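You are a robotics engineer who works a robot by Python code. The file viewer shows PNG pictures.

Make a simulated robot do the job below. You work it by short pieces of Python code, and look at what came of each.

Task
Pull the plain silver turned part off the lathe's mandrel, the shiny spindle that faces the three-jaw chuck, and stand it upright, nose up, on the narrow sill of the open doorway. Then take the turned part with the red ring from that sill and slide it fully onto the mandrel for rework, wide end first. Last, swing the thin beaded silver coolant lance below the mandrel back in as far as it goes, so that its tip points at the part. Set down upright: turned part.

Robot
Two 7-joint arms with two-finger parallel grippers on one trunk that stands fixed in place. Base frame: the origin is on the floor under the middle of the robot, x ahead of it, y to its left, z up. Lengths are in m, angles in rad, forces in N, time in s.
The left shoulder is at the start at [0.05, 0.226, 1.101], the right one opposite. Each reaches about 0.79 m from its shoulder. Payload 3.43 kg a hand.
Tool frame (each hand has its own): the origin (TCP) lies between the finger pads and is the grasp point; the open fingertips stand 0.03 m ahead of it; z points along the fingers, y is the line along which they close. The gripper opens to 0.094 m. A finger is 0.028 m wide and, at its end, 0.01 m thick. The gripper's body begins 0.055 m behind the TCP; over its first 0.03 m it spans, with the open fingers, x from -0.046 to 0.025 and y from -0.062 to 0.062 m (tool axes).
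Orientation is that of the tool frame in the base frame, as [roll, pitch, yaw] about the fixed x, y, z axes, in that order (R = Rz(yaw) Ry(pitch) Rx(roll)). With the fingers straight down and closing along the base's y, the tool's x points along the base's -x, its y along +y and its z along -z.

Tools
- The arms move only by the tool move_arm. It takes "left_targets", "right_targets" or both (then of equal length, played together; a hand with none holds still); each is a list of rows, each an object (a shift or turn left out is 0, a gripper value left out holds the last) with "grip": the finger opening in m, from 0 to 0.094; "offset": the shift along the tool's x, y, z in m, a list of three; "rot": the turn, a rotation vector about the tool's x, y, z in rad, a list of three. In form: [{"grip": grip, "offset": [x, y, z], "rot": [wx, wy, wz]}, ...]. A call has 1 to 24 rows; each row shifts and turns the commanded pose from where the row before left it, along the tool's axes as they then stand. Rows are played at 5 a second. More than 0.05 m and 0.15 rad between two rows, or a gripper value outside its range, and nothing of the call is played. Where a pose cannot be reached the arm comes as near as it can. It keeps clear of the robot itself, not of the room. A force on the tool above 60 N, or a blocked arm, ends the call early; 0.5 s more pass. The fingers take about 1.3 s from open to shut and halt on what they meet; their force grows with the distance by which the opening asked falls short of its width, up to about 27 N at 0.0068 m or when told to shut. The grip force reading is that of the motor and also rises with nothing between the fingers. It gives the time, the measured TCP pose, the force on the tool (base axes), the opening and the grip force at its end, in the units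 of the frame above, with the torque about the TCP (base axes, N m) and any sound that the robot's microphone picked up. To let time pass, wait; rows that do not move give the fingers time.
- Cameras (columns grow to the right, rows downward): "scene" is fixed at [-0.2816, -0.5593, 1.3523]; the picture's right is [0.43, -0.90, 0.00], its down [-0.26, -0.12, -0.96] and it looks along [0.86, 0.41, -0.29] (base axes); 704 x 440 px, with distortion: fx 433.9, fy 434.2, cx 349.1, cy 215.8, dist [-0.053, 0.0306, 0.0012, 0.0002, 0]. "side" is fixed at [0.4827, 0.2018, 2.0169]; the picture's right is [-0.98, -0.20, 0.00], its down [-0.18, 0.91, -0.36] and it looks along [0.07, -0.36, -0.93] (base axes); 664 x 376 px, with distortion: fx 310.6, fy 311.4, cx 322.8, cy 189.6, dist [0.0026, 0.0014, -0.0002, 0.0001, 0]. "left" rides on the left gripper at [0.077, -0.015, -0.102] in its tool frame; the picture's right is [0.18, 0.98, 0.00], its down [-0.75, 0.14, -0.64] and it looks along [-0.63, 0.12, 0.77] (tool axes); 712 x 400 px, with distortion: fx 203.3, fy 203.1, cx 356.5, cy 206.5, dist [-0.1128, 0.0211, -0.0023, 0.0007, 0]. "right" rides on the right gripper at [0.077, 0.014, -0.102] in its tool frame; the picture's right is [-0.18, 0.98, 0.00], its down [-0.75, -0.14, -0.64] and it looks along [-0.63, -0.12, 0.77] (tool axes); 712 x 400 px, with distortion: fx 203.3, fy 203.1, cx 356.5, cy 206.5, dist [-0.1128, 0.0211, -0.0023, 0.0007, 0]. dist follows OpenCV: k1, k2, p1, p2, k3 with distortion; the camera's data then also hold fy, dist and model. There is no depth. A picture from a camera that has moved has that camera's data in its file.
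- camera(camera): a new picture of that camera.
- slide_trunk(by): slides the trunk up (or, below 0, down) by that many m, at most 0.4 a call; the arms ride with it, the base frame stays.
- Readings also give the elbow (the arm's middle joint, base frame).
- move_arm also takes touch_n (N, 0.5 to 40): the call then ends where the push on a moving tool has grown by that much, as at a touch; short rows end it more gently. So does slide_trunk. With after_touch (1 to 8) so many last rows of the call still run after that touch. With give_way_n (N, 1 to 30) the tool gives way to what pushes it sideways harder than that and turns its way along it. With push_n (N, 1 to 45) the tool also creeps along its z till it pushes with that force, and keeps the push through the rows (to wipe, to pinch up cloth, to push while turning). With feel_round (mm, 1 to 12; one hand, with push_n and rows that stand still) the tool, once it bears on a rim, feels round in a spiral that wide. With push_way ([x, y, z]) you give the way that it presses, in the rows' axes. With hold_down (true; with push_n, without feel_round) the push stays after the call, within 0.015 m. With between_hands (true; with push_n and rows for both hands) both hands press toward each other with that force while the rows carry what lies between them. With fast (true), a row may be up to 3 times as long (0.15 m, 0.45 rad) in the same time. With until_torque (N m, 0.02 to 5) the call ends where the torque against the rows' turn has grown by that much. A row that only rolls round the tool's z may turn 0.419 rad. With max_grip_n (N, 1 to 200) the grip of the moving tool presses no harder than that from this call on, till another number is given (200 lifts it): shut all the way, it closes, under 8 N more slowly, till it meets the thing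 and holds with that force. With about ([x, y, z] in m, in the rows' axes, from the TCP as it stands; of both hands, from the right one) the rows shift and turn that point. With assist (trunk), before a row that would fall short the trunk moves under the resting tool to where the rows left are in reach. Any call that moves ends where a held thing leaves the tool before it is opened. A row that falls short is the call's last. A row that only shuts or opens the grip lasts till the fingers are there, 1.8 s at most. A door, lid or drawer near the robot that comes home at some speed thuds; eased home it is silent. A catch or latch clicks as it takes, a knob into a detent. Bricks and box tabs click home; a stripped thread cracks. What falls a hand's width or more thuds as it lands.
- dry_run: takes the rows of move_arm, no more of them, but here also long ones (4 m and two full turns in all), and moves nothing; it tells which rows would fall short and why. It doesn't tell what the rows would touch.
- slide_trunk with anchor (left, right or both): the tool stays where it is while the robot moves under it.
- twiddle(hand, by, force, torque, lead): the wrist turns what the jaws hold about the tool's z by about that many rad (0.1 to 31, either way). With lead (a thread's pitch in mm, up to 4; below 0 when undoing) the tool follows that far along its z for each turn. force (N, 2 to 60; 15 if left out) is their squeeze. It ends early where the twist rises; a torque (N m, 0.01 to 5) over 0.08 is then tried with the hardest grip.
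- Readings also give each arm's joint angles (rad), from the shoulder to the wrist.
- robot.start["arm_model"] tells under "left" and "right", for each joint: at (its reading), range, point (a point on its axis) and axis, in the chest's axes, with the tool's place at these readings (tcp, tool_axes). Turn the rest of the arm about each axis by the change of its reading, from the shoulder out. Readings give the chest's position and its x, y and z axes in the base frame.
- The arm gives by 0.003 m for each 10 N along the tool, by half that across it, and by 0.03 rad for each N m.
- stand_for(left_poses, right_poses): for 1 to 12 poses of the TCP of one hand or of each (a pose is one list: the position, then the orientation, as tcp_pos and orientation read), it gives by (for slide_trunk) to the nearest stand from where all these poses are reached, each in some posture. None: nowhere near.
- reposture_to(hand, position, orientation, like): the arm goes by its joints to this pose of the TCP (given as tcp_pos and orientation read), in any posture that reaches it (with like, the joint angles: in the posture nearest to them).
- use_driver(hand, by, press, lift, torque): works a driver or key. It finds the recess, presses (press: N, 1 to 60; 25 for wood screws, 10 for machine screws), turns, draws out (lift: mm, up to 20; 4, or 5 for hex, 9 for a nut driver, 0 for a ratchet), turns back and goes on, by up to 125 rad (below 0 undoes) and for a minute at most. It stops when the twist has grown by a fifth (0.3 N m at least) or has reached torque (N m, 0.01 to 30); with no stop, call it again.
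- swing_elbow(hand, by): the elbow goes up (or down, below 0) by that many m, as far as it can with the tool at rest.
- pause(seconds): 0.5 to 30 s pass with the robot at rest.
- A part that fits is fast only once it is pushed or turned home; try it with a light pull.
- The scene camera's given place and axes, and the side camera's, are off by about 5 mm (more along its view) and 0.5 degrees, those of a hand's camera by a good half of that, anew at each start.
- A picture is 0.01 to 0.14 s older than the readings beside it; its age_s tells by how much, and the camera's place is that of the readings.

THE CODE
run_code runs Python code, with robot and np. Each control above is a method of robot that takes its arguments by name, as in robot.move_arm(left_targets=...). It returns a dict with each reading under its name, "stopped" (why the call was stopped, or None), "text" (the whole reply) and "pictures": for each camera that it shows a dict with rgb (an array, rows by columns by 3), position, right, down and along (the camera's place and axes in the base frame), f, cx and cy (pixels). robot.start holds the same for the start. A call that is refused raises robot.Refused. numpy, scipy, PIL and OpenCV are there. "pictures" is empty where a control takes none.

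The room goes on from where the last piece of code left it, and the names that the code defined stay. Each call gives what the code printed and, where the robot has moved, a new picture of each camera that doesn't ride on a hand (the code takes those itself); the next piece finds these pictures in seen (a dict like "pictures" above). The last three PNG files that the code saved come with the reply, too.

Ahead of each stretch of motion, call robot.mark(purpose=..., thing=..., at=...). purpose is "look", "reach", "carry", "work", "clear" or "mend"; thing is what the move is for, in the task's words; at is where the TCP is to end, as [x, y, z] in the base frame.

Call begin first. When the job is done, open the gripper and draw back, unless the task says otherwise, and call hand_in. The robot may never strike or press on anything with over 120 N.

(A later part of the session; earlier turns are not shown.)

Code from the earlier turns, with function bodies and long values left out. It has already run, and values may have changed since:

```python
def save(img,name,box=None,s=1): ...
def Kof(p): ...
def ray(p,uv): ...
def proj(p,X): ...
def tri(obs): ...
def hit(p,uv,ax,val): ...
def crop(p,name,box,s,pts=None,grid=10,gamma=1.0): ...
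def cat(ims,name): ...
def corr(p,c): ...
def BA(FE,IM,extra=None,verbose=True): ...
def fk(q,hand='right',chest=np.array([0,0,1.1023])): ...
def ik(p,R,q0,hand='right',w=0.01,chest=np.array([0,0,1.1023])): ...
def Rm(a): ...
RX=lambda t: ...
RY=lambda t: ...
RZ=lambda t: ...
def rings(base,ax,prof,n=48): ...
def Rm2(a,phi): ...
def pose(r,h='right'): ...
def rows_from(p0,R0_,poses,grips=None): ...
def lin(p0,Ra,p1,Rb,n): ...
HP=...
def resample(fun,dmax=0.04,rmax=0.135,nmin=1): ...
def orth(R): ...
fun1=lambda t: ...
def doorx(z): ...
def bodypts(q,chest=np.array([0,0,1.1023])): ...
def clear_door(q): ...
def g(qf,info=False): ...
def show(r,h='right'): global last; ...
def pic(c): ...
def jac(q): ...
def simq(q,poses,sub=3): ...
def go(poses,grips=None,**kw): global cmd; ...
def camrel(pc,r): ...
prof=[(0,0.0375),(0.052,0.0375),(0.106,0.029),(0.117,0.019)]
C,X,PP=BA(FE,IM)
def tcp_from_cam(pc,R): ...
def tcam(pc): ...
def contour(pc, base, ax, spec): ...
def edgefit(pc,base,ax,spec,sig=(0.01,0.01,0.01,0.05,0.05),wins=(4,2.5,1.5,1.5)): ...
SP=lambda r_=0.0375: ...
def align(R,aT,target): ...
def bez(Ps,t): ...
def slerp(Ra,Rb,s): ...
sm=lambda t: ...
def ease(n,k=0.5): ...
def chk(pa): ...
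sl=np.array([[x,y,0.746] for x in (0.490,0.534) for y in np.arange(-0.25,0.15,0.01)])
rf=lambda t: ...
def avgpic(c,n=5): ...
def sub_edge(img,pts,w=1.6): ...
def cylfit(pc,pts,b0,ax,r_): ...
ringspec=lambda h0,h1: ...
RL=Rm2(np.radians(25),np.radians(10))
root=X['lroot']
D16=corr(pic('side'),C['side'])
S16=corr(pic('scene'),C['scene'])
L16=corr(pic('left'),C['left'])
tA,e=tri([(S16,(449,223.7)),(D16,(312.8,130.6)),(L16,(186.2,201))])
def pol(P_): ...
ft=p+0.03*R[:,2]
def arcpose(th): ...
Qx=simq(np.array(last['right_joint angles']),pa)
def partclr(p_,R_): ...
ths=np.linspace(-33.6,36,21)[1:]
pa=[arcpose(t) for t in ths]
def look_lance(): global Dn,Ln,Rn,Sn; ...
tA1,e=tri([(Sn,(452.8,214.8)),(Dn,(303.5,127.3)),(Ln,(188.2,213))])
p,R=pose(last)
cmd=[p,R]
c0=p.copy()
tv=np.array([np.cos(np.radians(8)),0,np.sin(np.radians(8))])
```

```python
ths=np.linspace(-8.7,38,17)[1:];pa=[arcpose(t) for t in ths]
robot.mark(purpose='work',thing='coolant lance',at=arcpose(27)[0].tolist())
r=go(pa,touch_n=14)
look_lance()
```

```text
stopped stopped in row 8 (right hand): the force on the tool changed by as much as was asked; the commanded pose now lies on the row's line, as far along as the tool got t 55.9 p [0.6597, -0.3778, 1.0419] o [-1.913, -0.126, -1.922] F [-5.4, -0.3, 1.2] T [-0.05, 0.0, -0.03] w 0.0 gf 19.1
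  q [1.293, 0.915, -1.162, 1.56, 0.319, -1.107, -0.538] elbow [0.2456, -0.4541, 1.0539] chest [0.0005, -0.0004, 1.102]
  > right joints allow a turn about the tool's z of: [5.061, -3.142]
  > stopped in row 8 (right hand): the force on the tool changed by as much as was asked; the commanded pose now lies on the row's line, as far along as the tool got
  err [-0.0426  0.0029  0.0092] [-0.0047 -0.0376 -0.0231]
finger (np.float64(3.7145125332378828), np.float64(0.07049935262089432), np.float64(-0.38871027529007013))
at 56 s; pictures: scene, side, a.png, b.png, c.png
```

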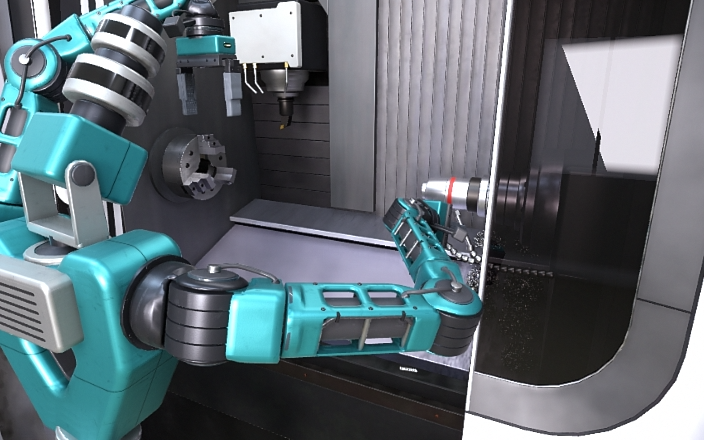

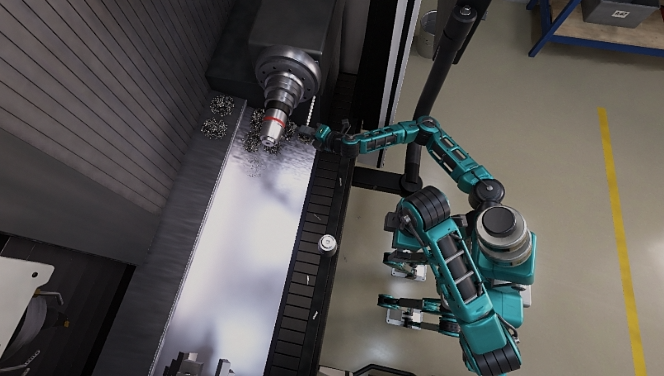

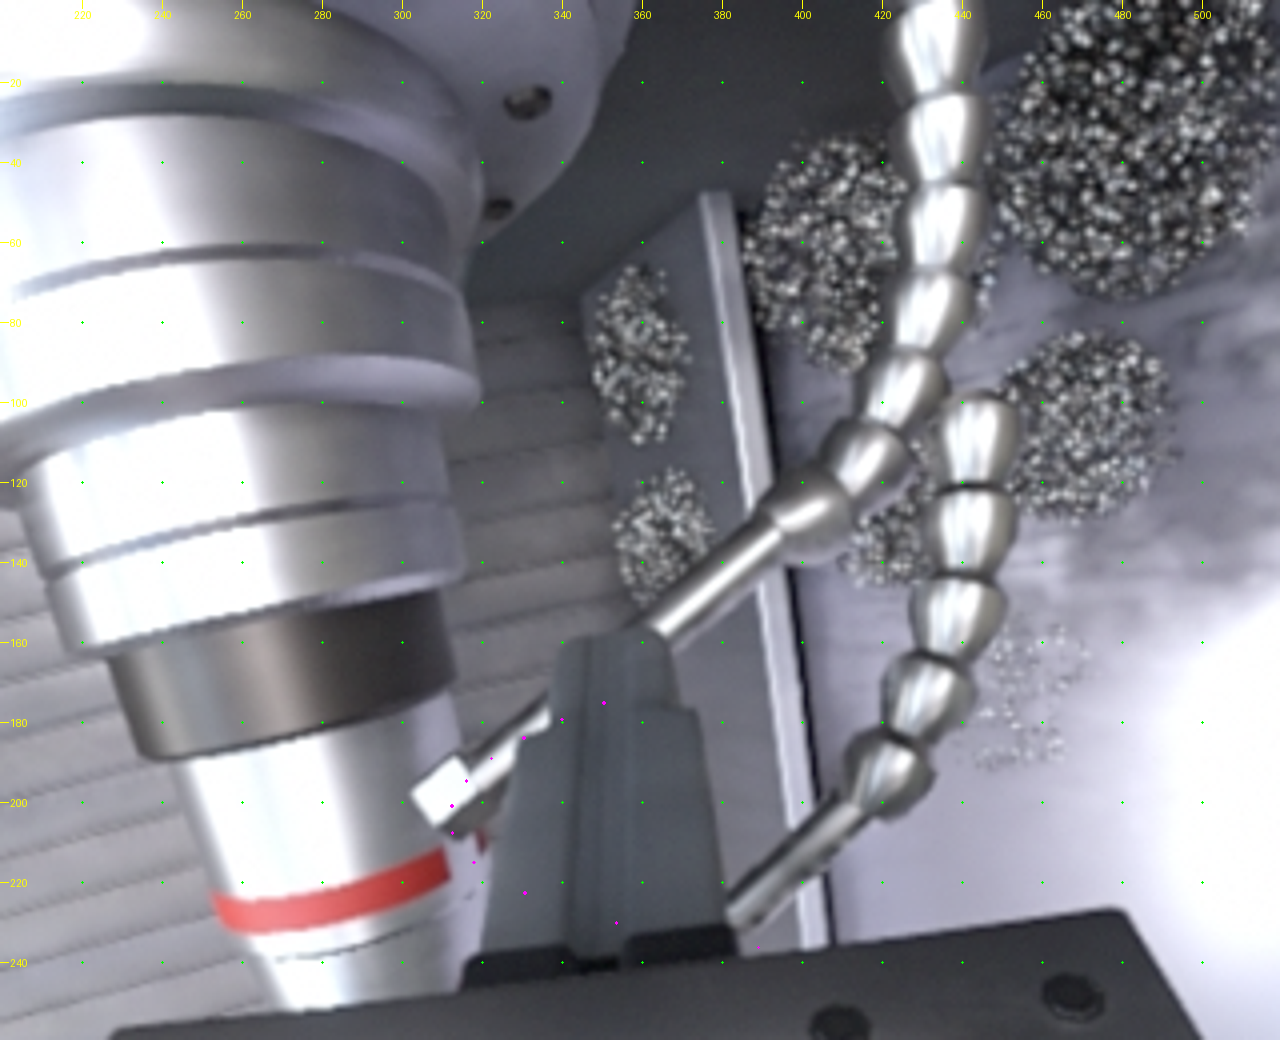

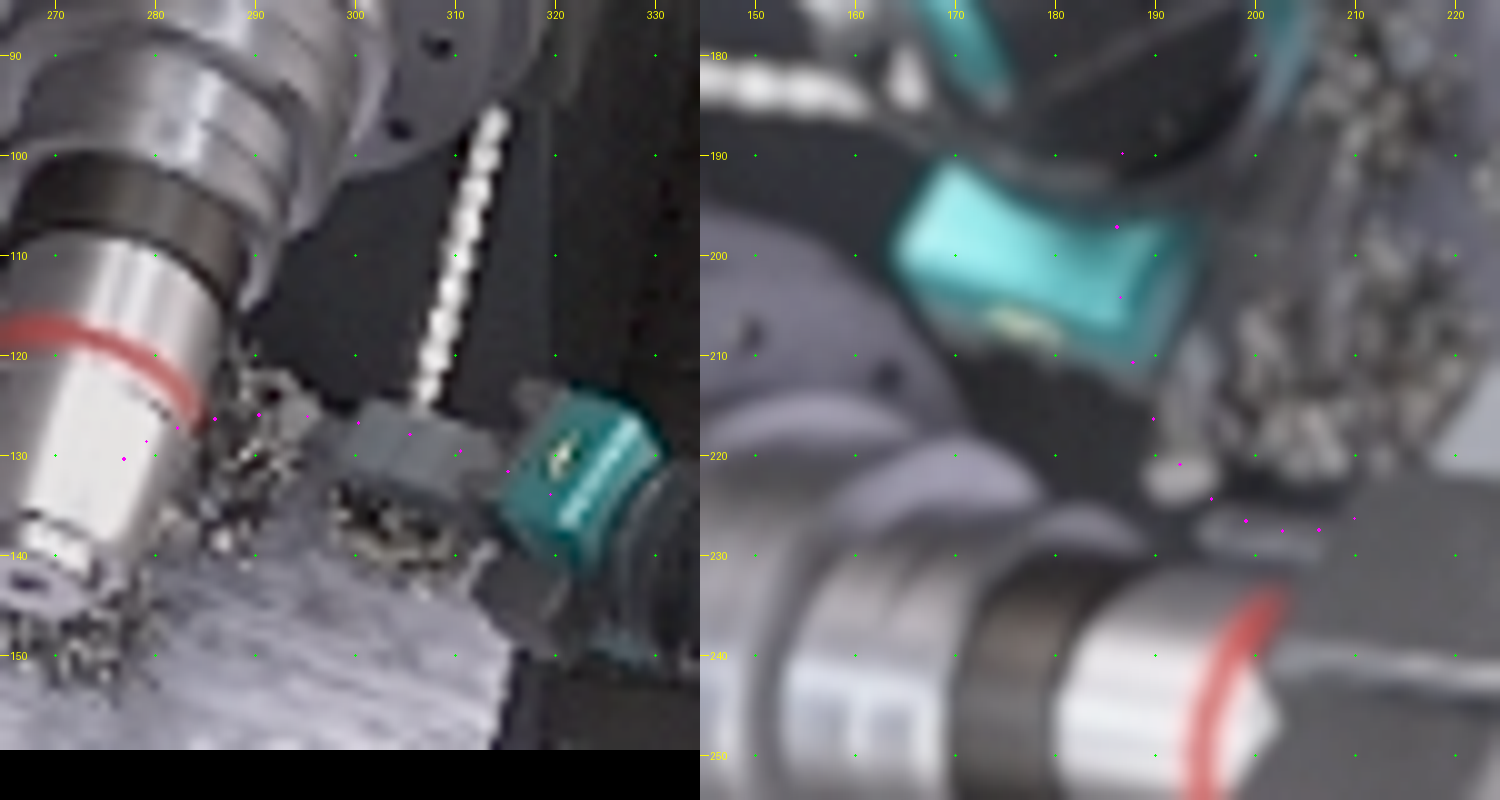

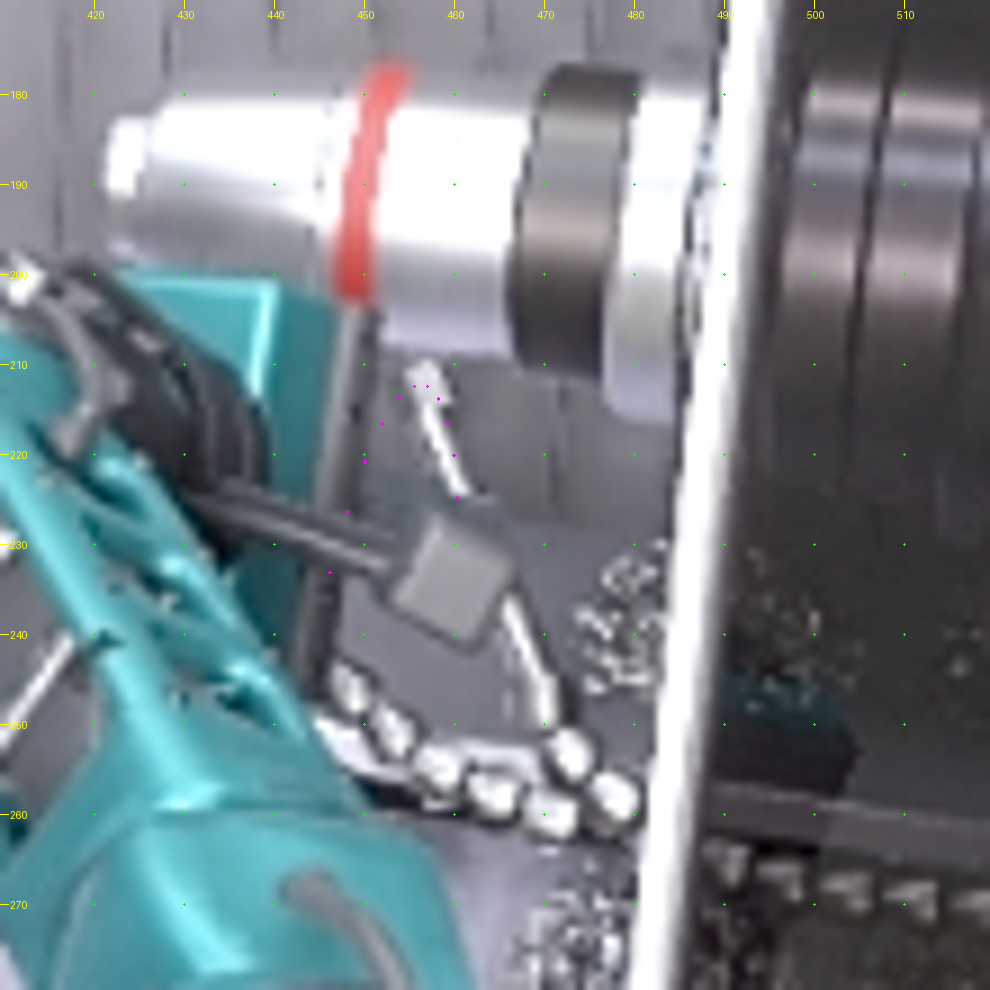

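```python
Lprev,Dprev,Sprev=Ln,Dn,Sn
tA2,e=tri([(Sn,(456.3,211)),(Dn,(294,125.5)),(Ln,(192.7,222.2))]);print(pol(tA2),e)
p,R=pose(last);cmd=[p,R];c0=p.copy()
tv=np.array([np.cos(np.radians(10)),0,-np.sin(np.radians(10))])
robot.mark(purpose='work',thing='coolant lance',at=(c0+0.008*tv).tolist())
r=go([(c0+d*tv,R) for d in (0.0015,0.003,0.0045,0.006,0.007,0.008,0.008,0.008,0.008)])
look_lance()
```

```text
(np.float64(12.029797004287712), np.float64(0.1101717621477092), np.float64(-0.37200953847223767)) [0.0007, 0.0002, 0.0009]
stopped None t 57.7 p [0.6617, -0.3784, 1.0419] o [-1.918, -0.127, -1.928] F [-22.5, 1.7, 0.9] T [-0.02, 0.11, -0.2] w 0.0 gf 19.4
  q [1.295, 0.902, -1.162, 1.543, 0.319, -1.11, -0.541] elbow [0.2466, -0.4536, 1.0534] chest [-0.0024, 0.0004, 1.1012]
  > right joints allow a turn about the tool's z of: [5.236, -3.142]
  err [-0.0059 -0.0006  0.0014] [ 0.0008  0.005  -0.0066]
finger (np.float64(5.243948309241467), np.float64(0.0705075847054076), np.float64(-0.38947506494086254))
at 58 s; pictures: scene, side, a.png, b.png, c.png
```

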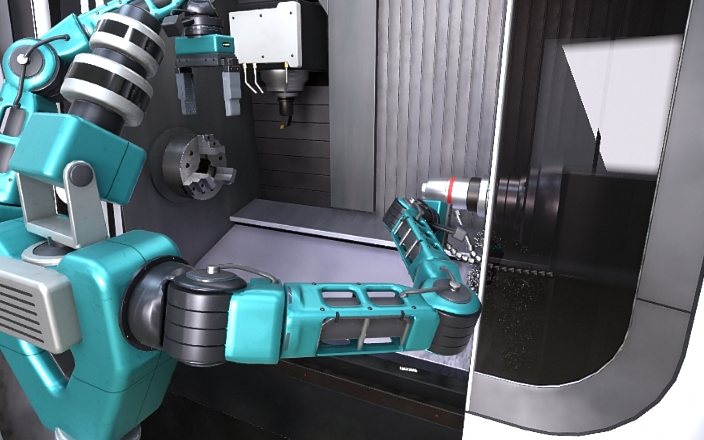

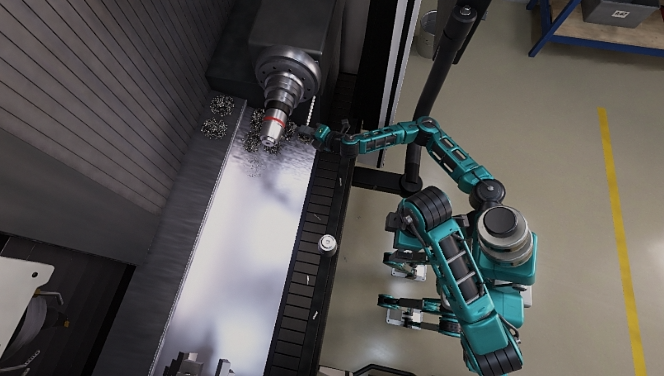

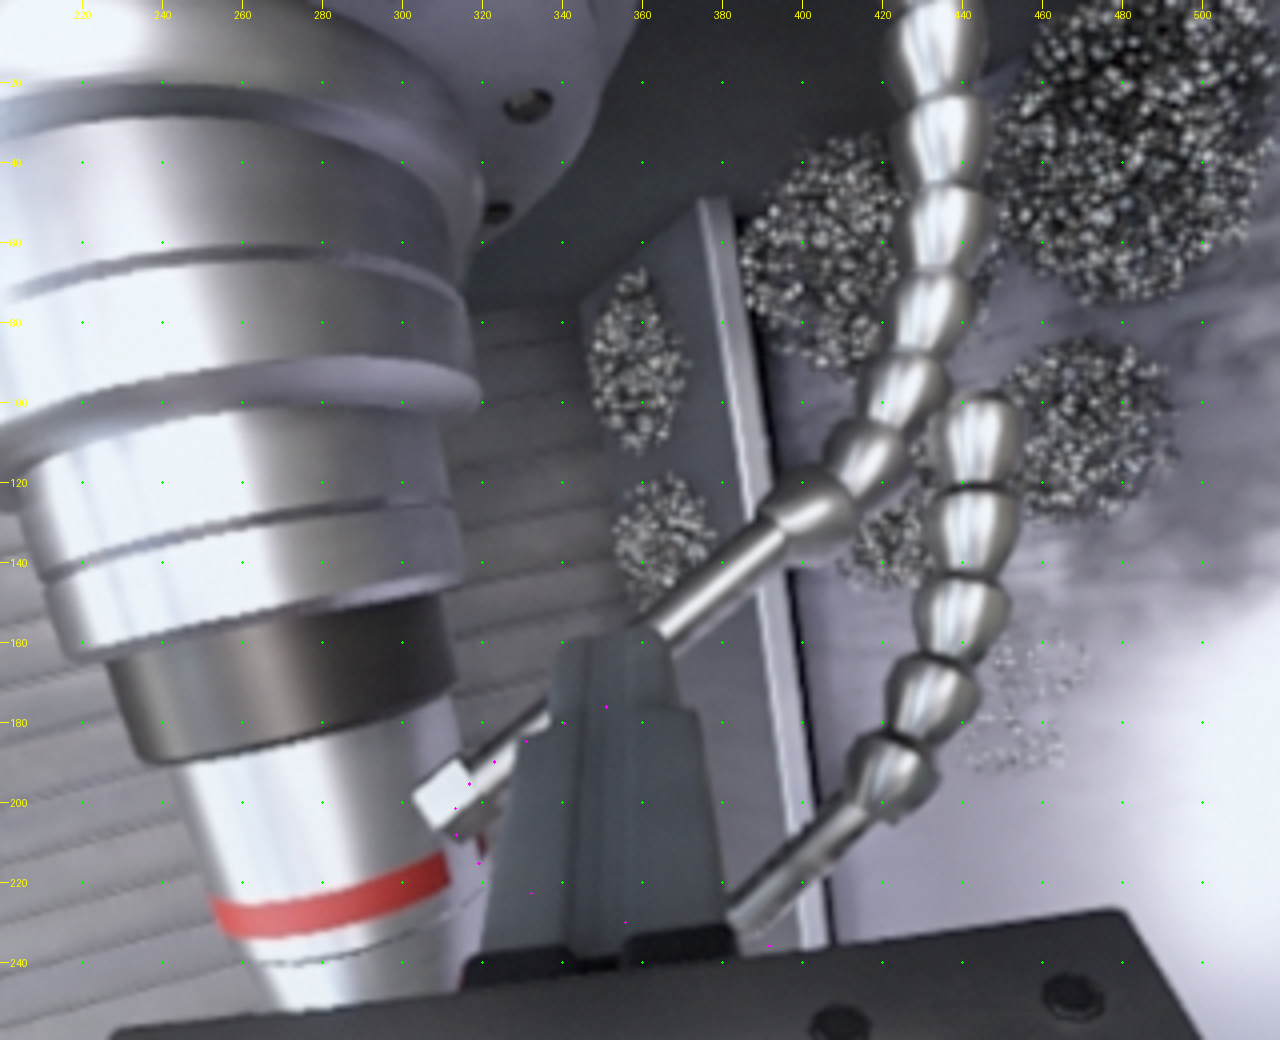

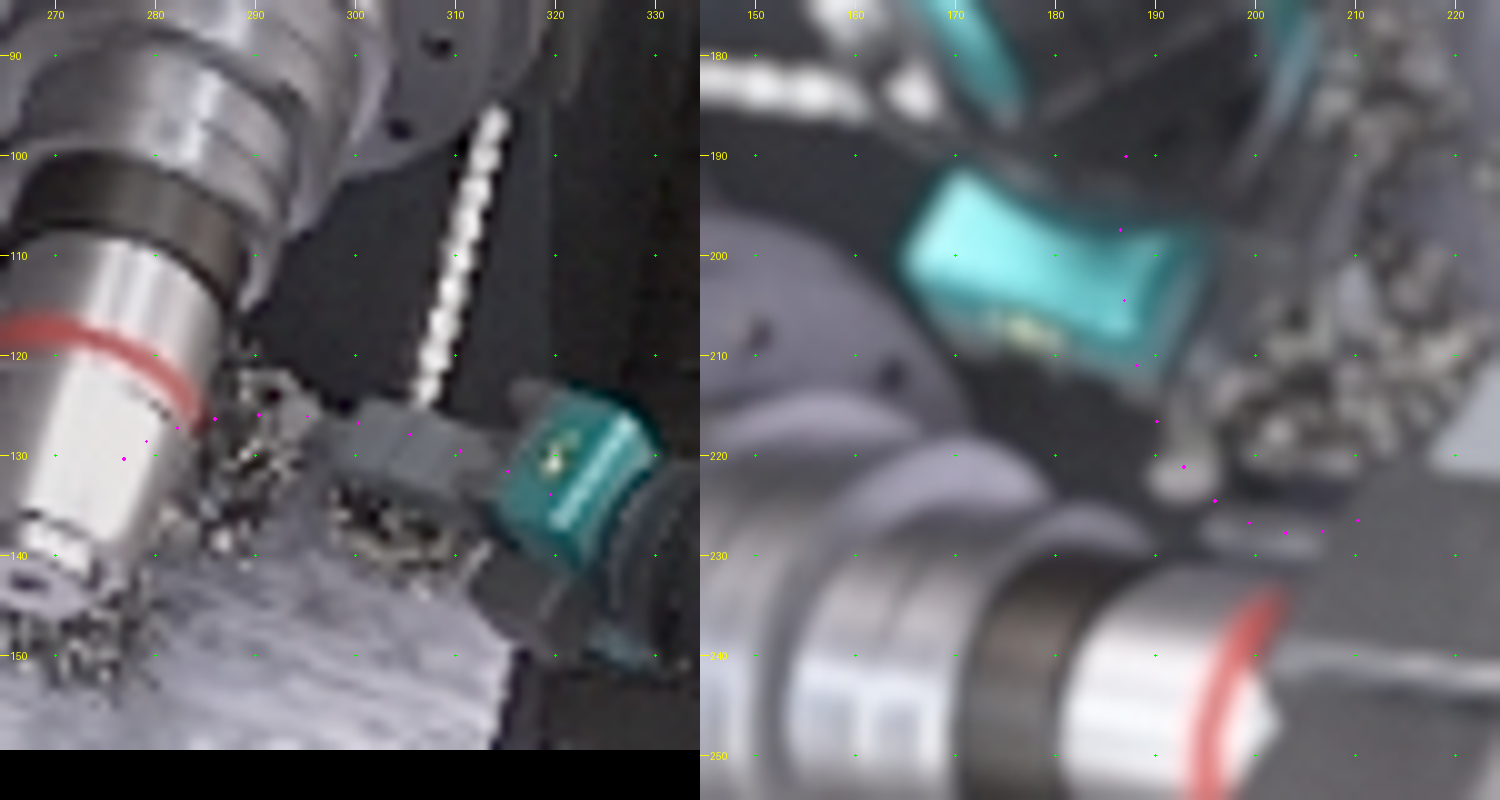

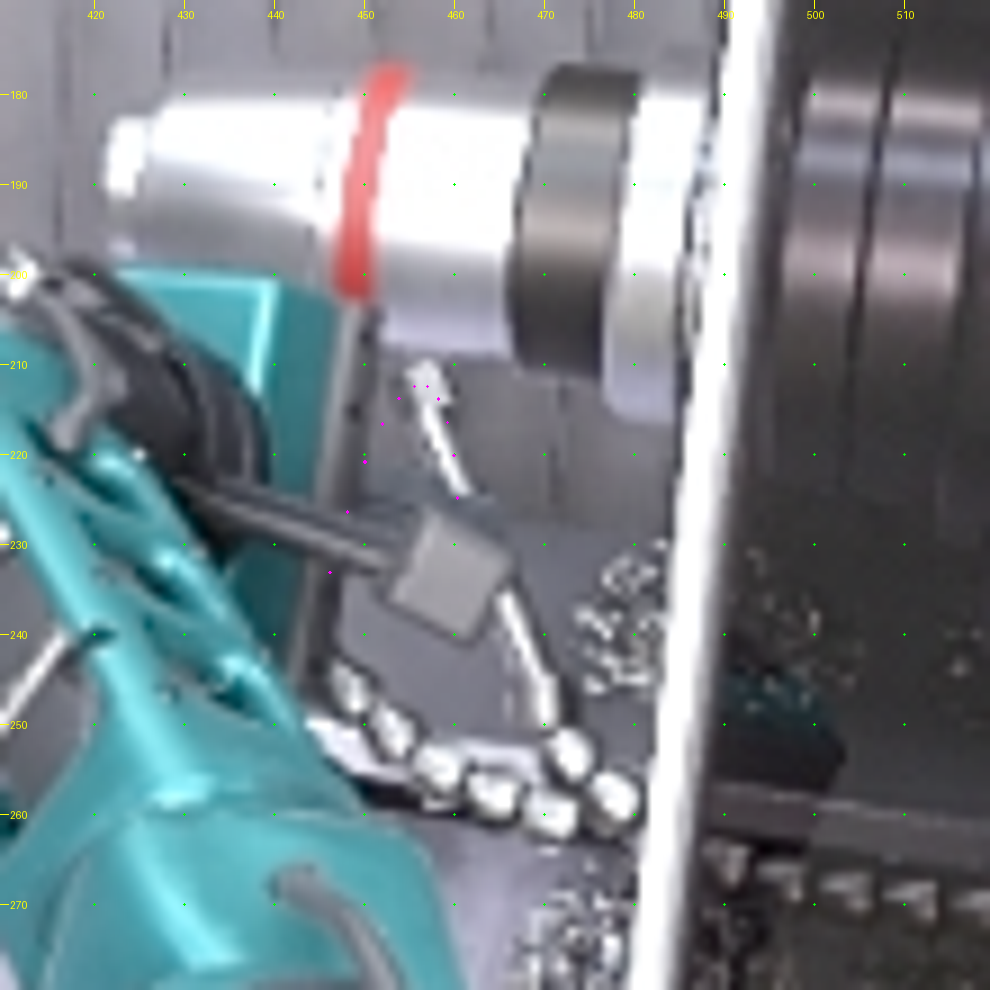

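```python
Sstop=Sn
c0,Rc=cmd[0].copy(),cmd[1];E=np.array([0.50,-0.30,1.10])
pa=[(c0+(E-c0)*s,Rc) for s in ease(11,0.8)]
Qx=simq(np.array(last['right_joint angles']),pa);print('door',[round(float(clear_door(q)),3) for q in Qx])
if chk(pa):
    robot.mark(purpose='clear',thing='coolant lance',at=E.tolist())
    r=go(pa,[None,None,None,0.015,0.03,0.045,0.06,0.075,0.088,0.094,None])
    look_lance()
    cat([crop(PP['S'],None,(410,165,495,275),6,gamma=0.7),crop(Sstop,None,(410,165,495,275),6,gamma=0.7),crop(Sn,None,(410,165,495,275),6,gamma=0.7)],'c.png')
    pz=np.vstack([rings([0.5125,-0.0345,0.746],[0,0,1],prof),sl])
    cat([crop(Dn,None,(305,215,355,275),12,pz,gamma=0.6),crop(Ln,None,(305,105,370,170),11,pz,gamma=0.6)],'b.png')
```

```text
door [0.028, 0.033, 0.041, 0.049, 0.059, 0.069, 0.078, 0.088, 0.099, 0.108, 0.112]
n 11 max 0.024645151901139323 0.0
every row is in reach
stopped None t 60.3 p [0.5031, -0.3024, 1.0989] o [-1.911, -0.129, -1.919] F [0.6, -0.2, 0.0] T [-0.02, -0.03, 0.03] w 0.0942 gf 0.0
  q [1.351, 1.073, -1.089, 2.253, 0.429, -1.658, -0.415] elbow [0.2089, -0.4838, 1.0745] chest [-0.0004, -0.0013, 1.1014]
  > right joints allow a turn about the tool's z of: [4.887, -2.793]
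  err [ 0.0031 -0.0024 -0.0011] [-0.0035 -0.0008  0.0033]
finger (np.float64(-50.02715596814162), np.float64(0.1983286276504664), np.float64(-0.313260096884384))
at 60 s; pictures: scene, side, a.png, c.png, b.png
```

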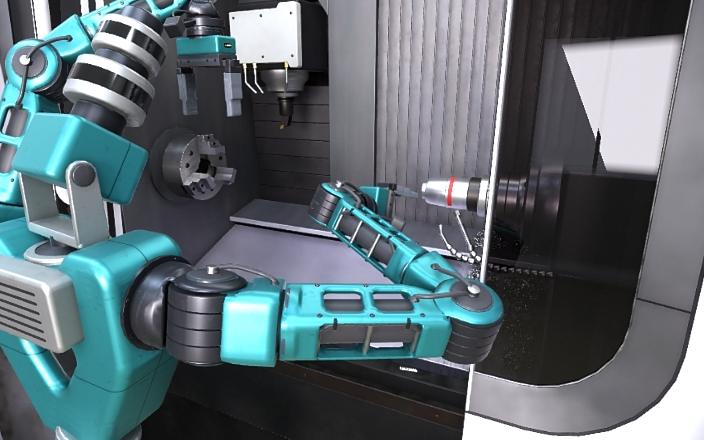

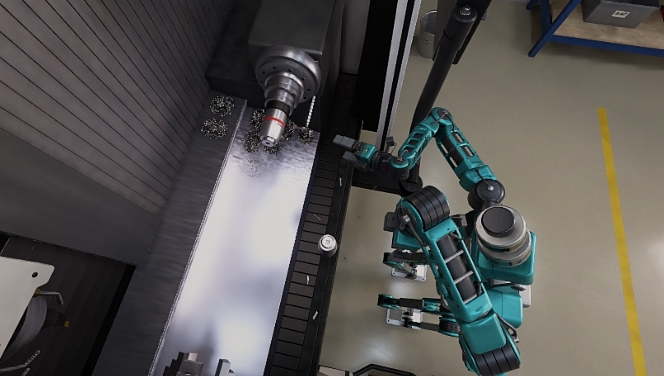

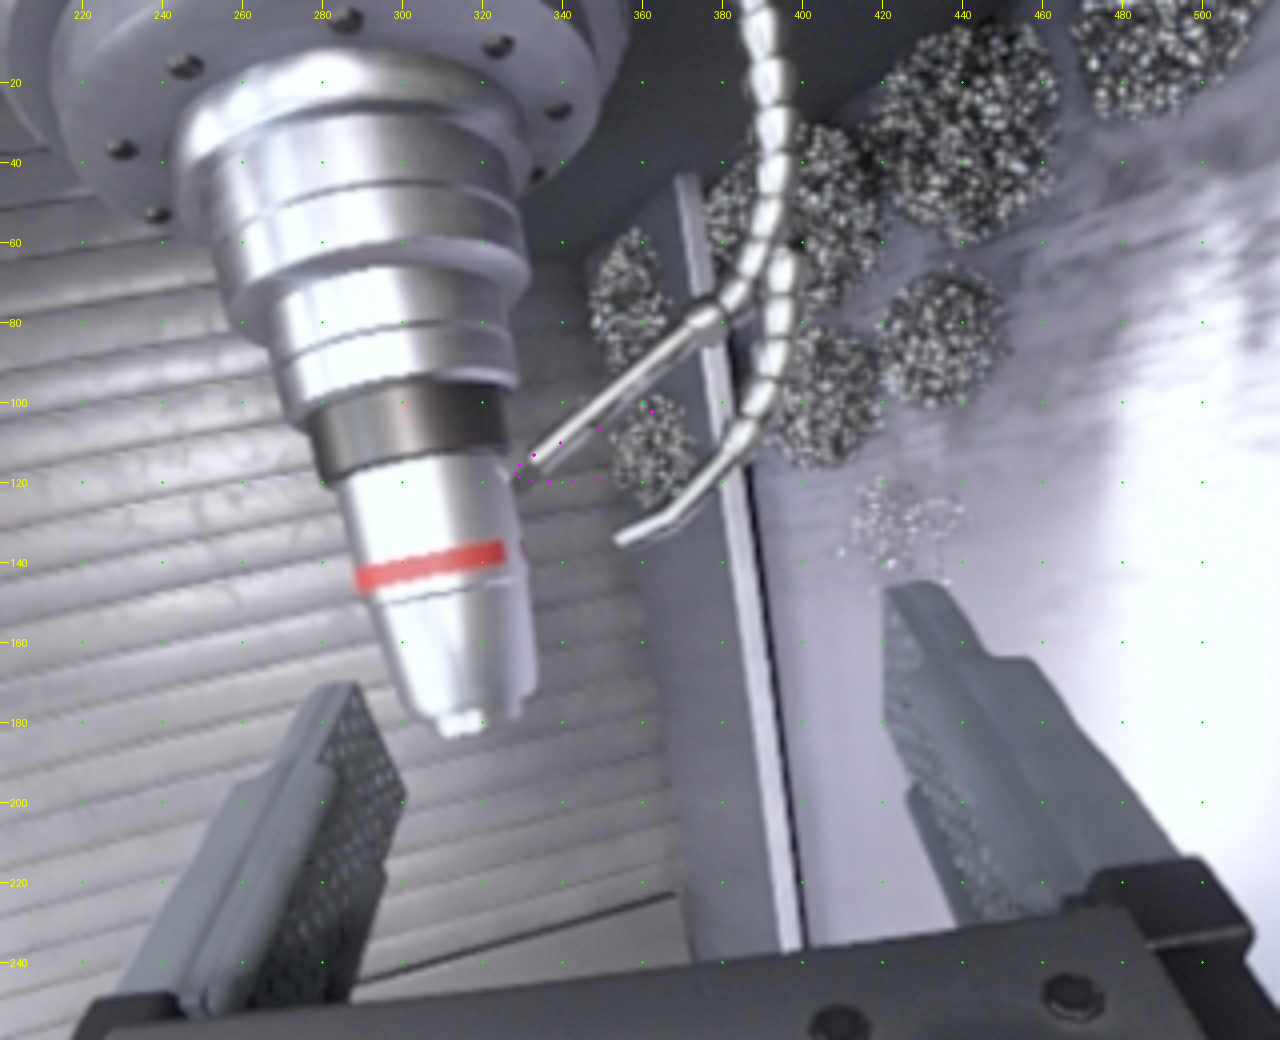

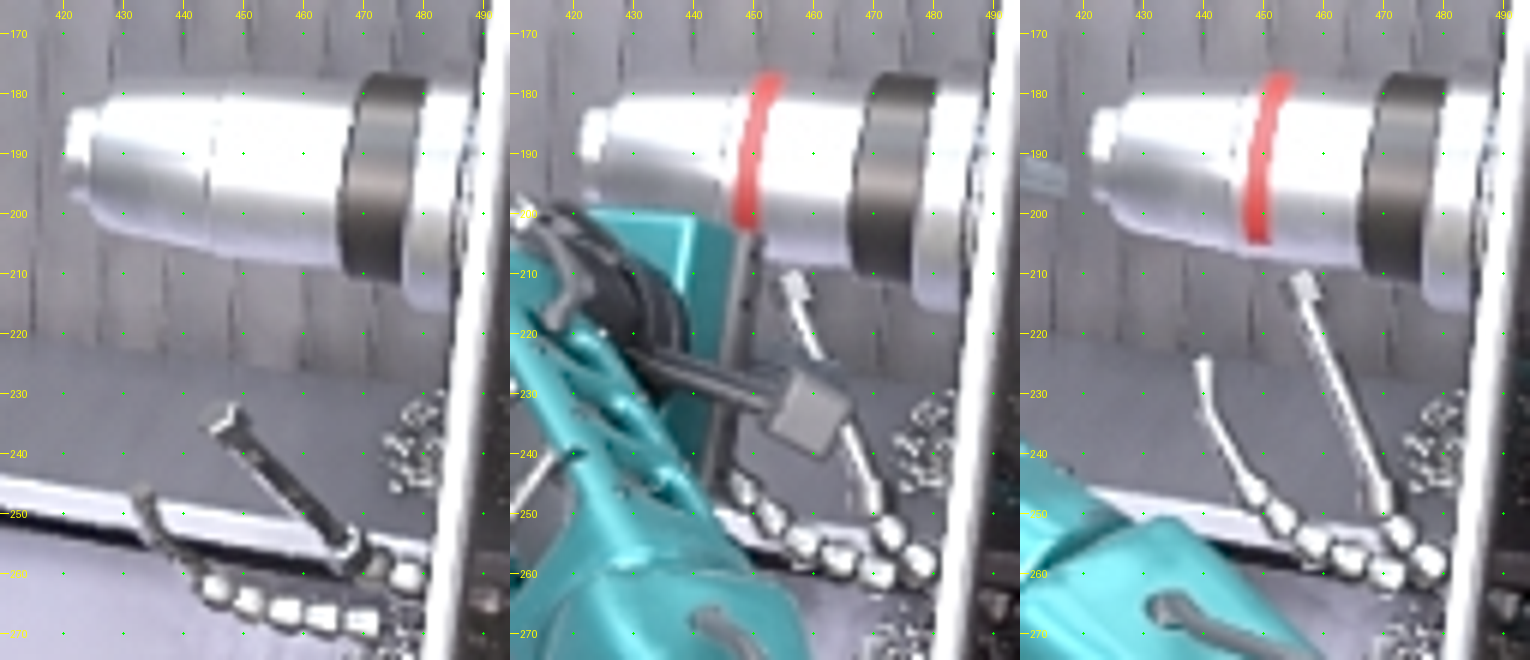

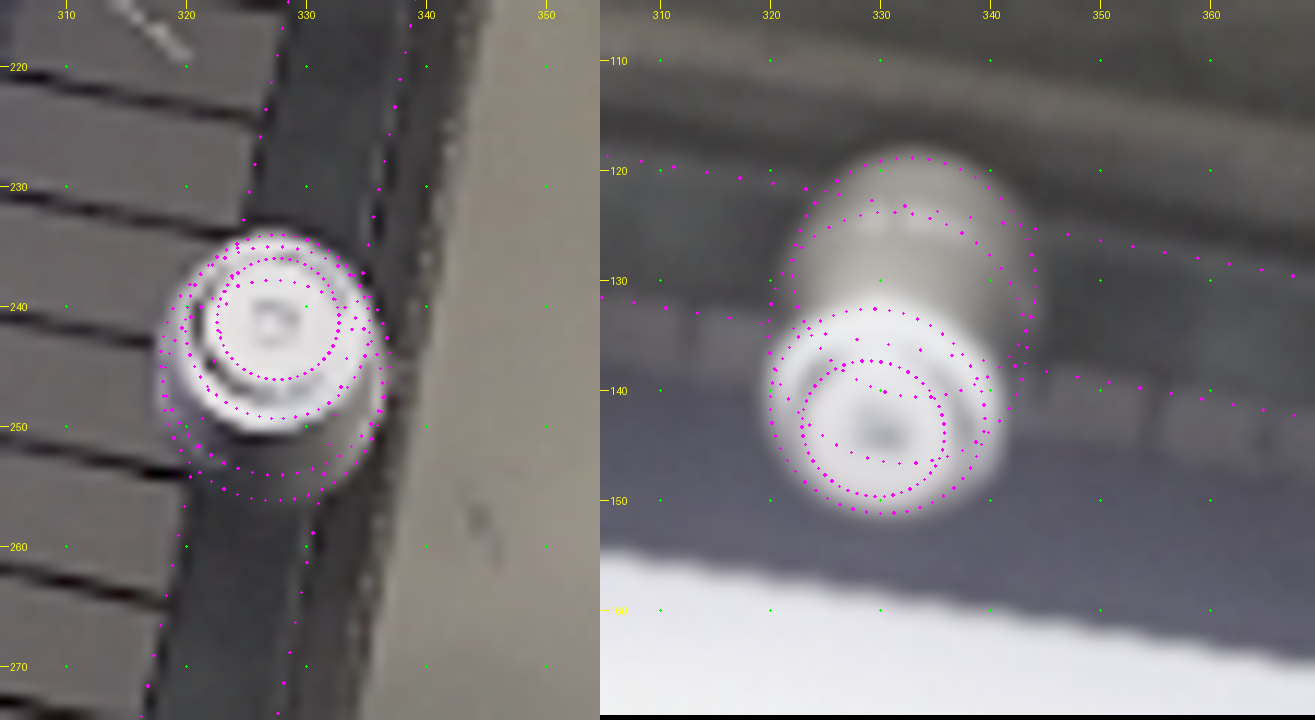

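Request:
hand_in()

```text
Handed in.
```

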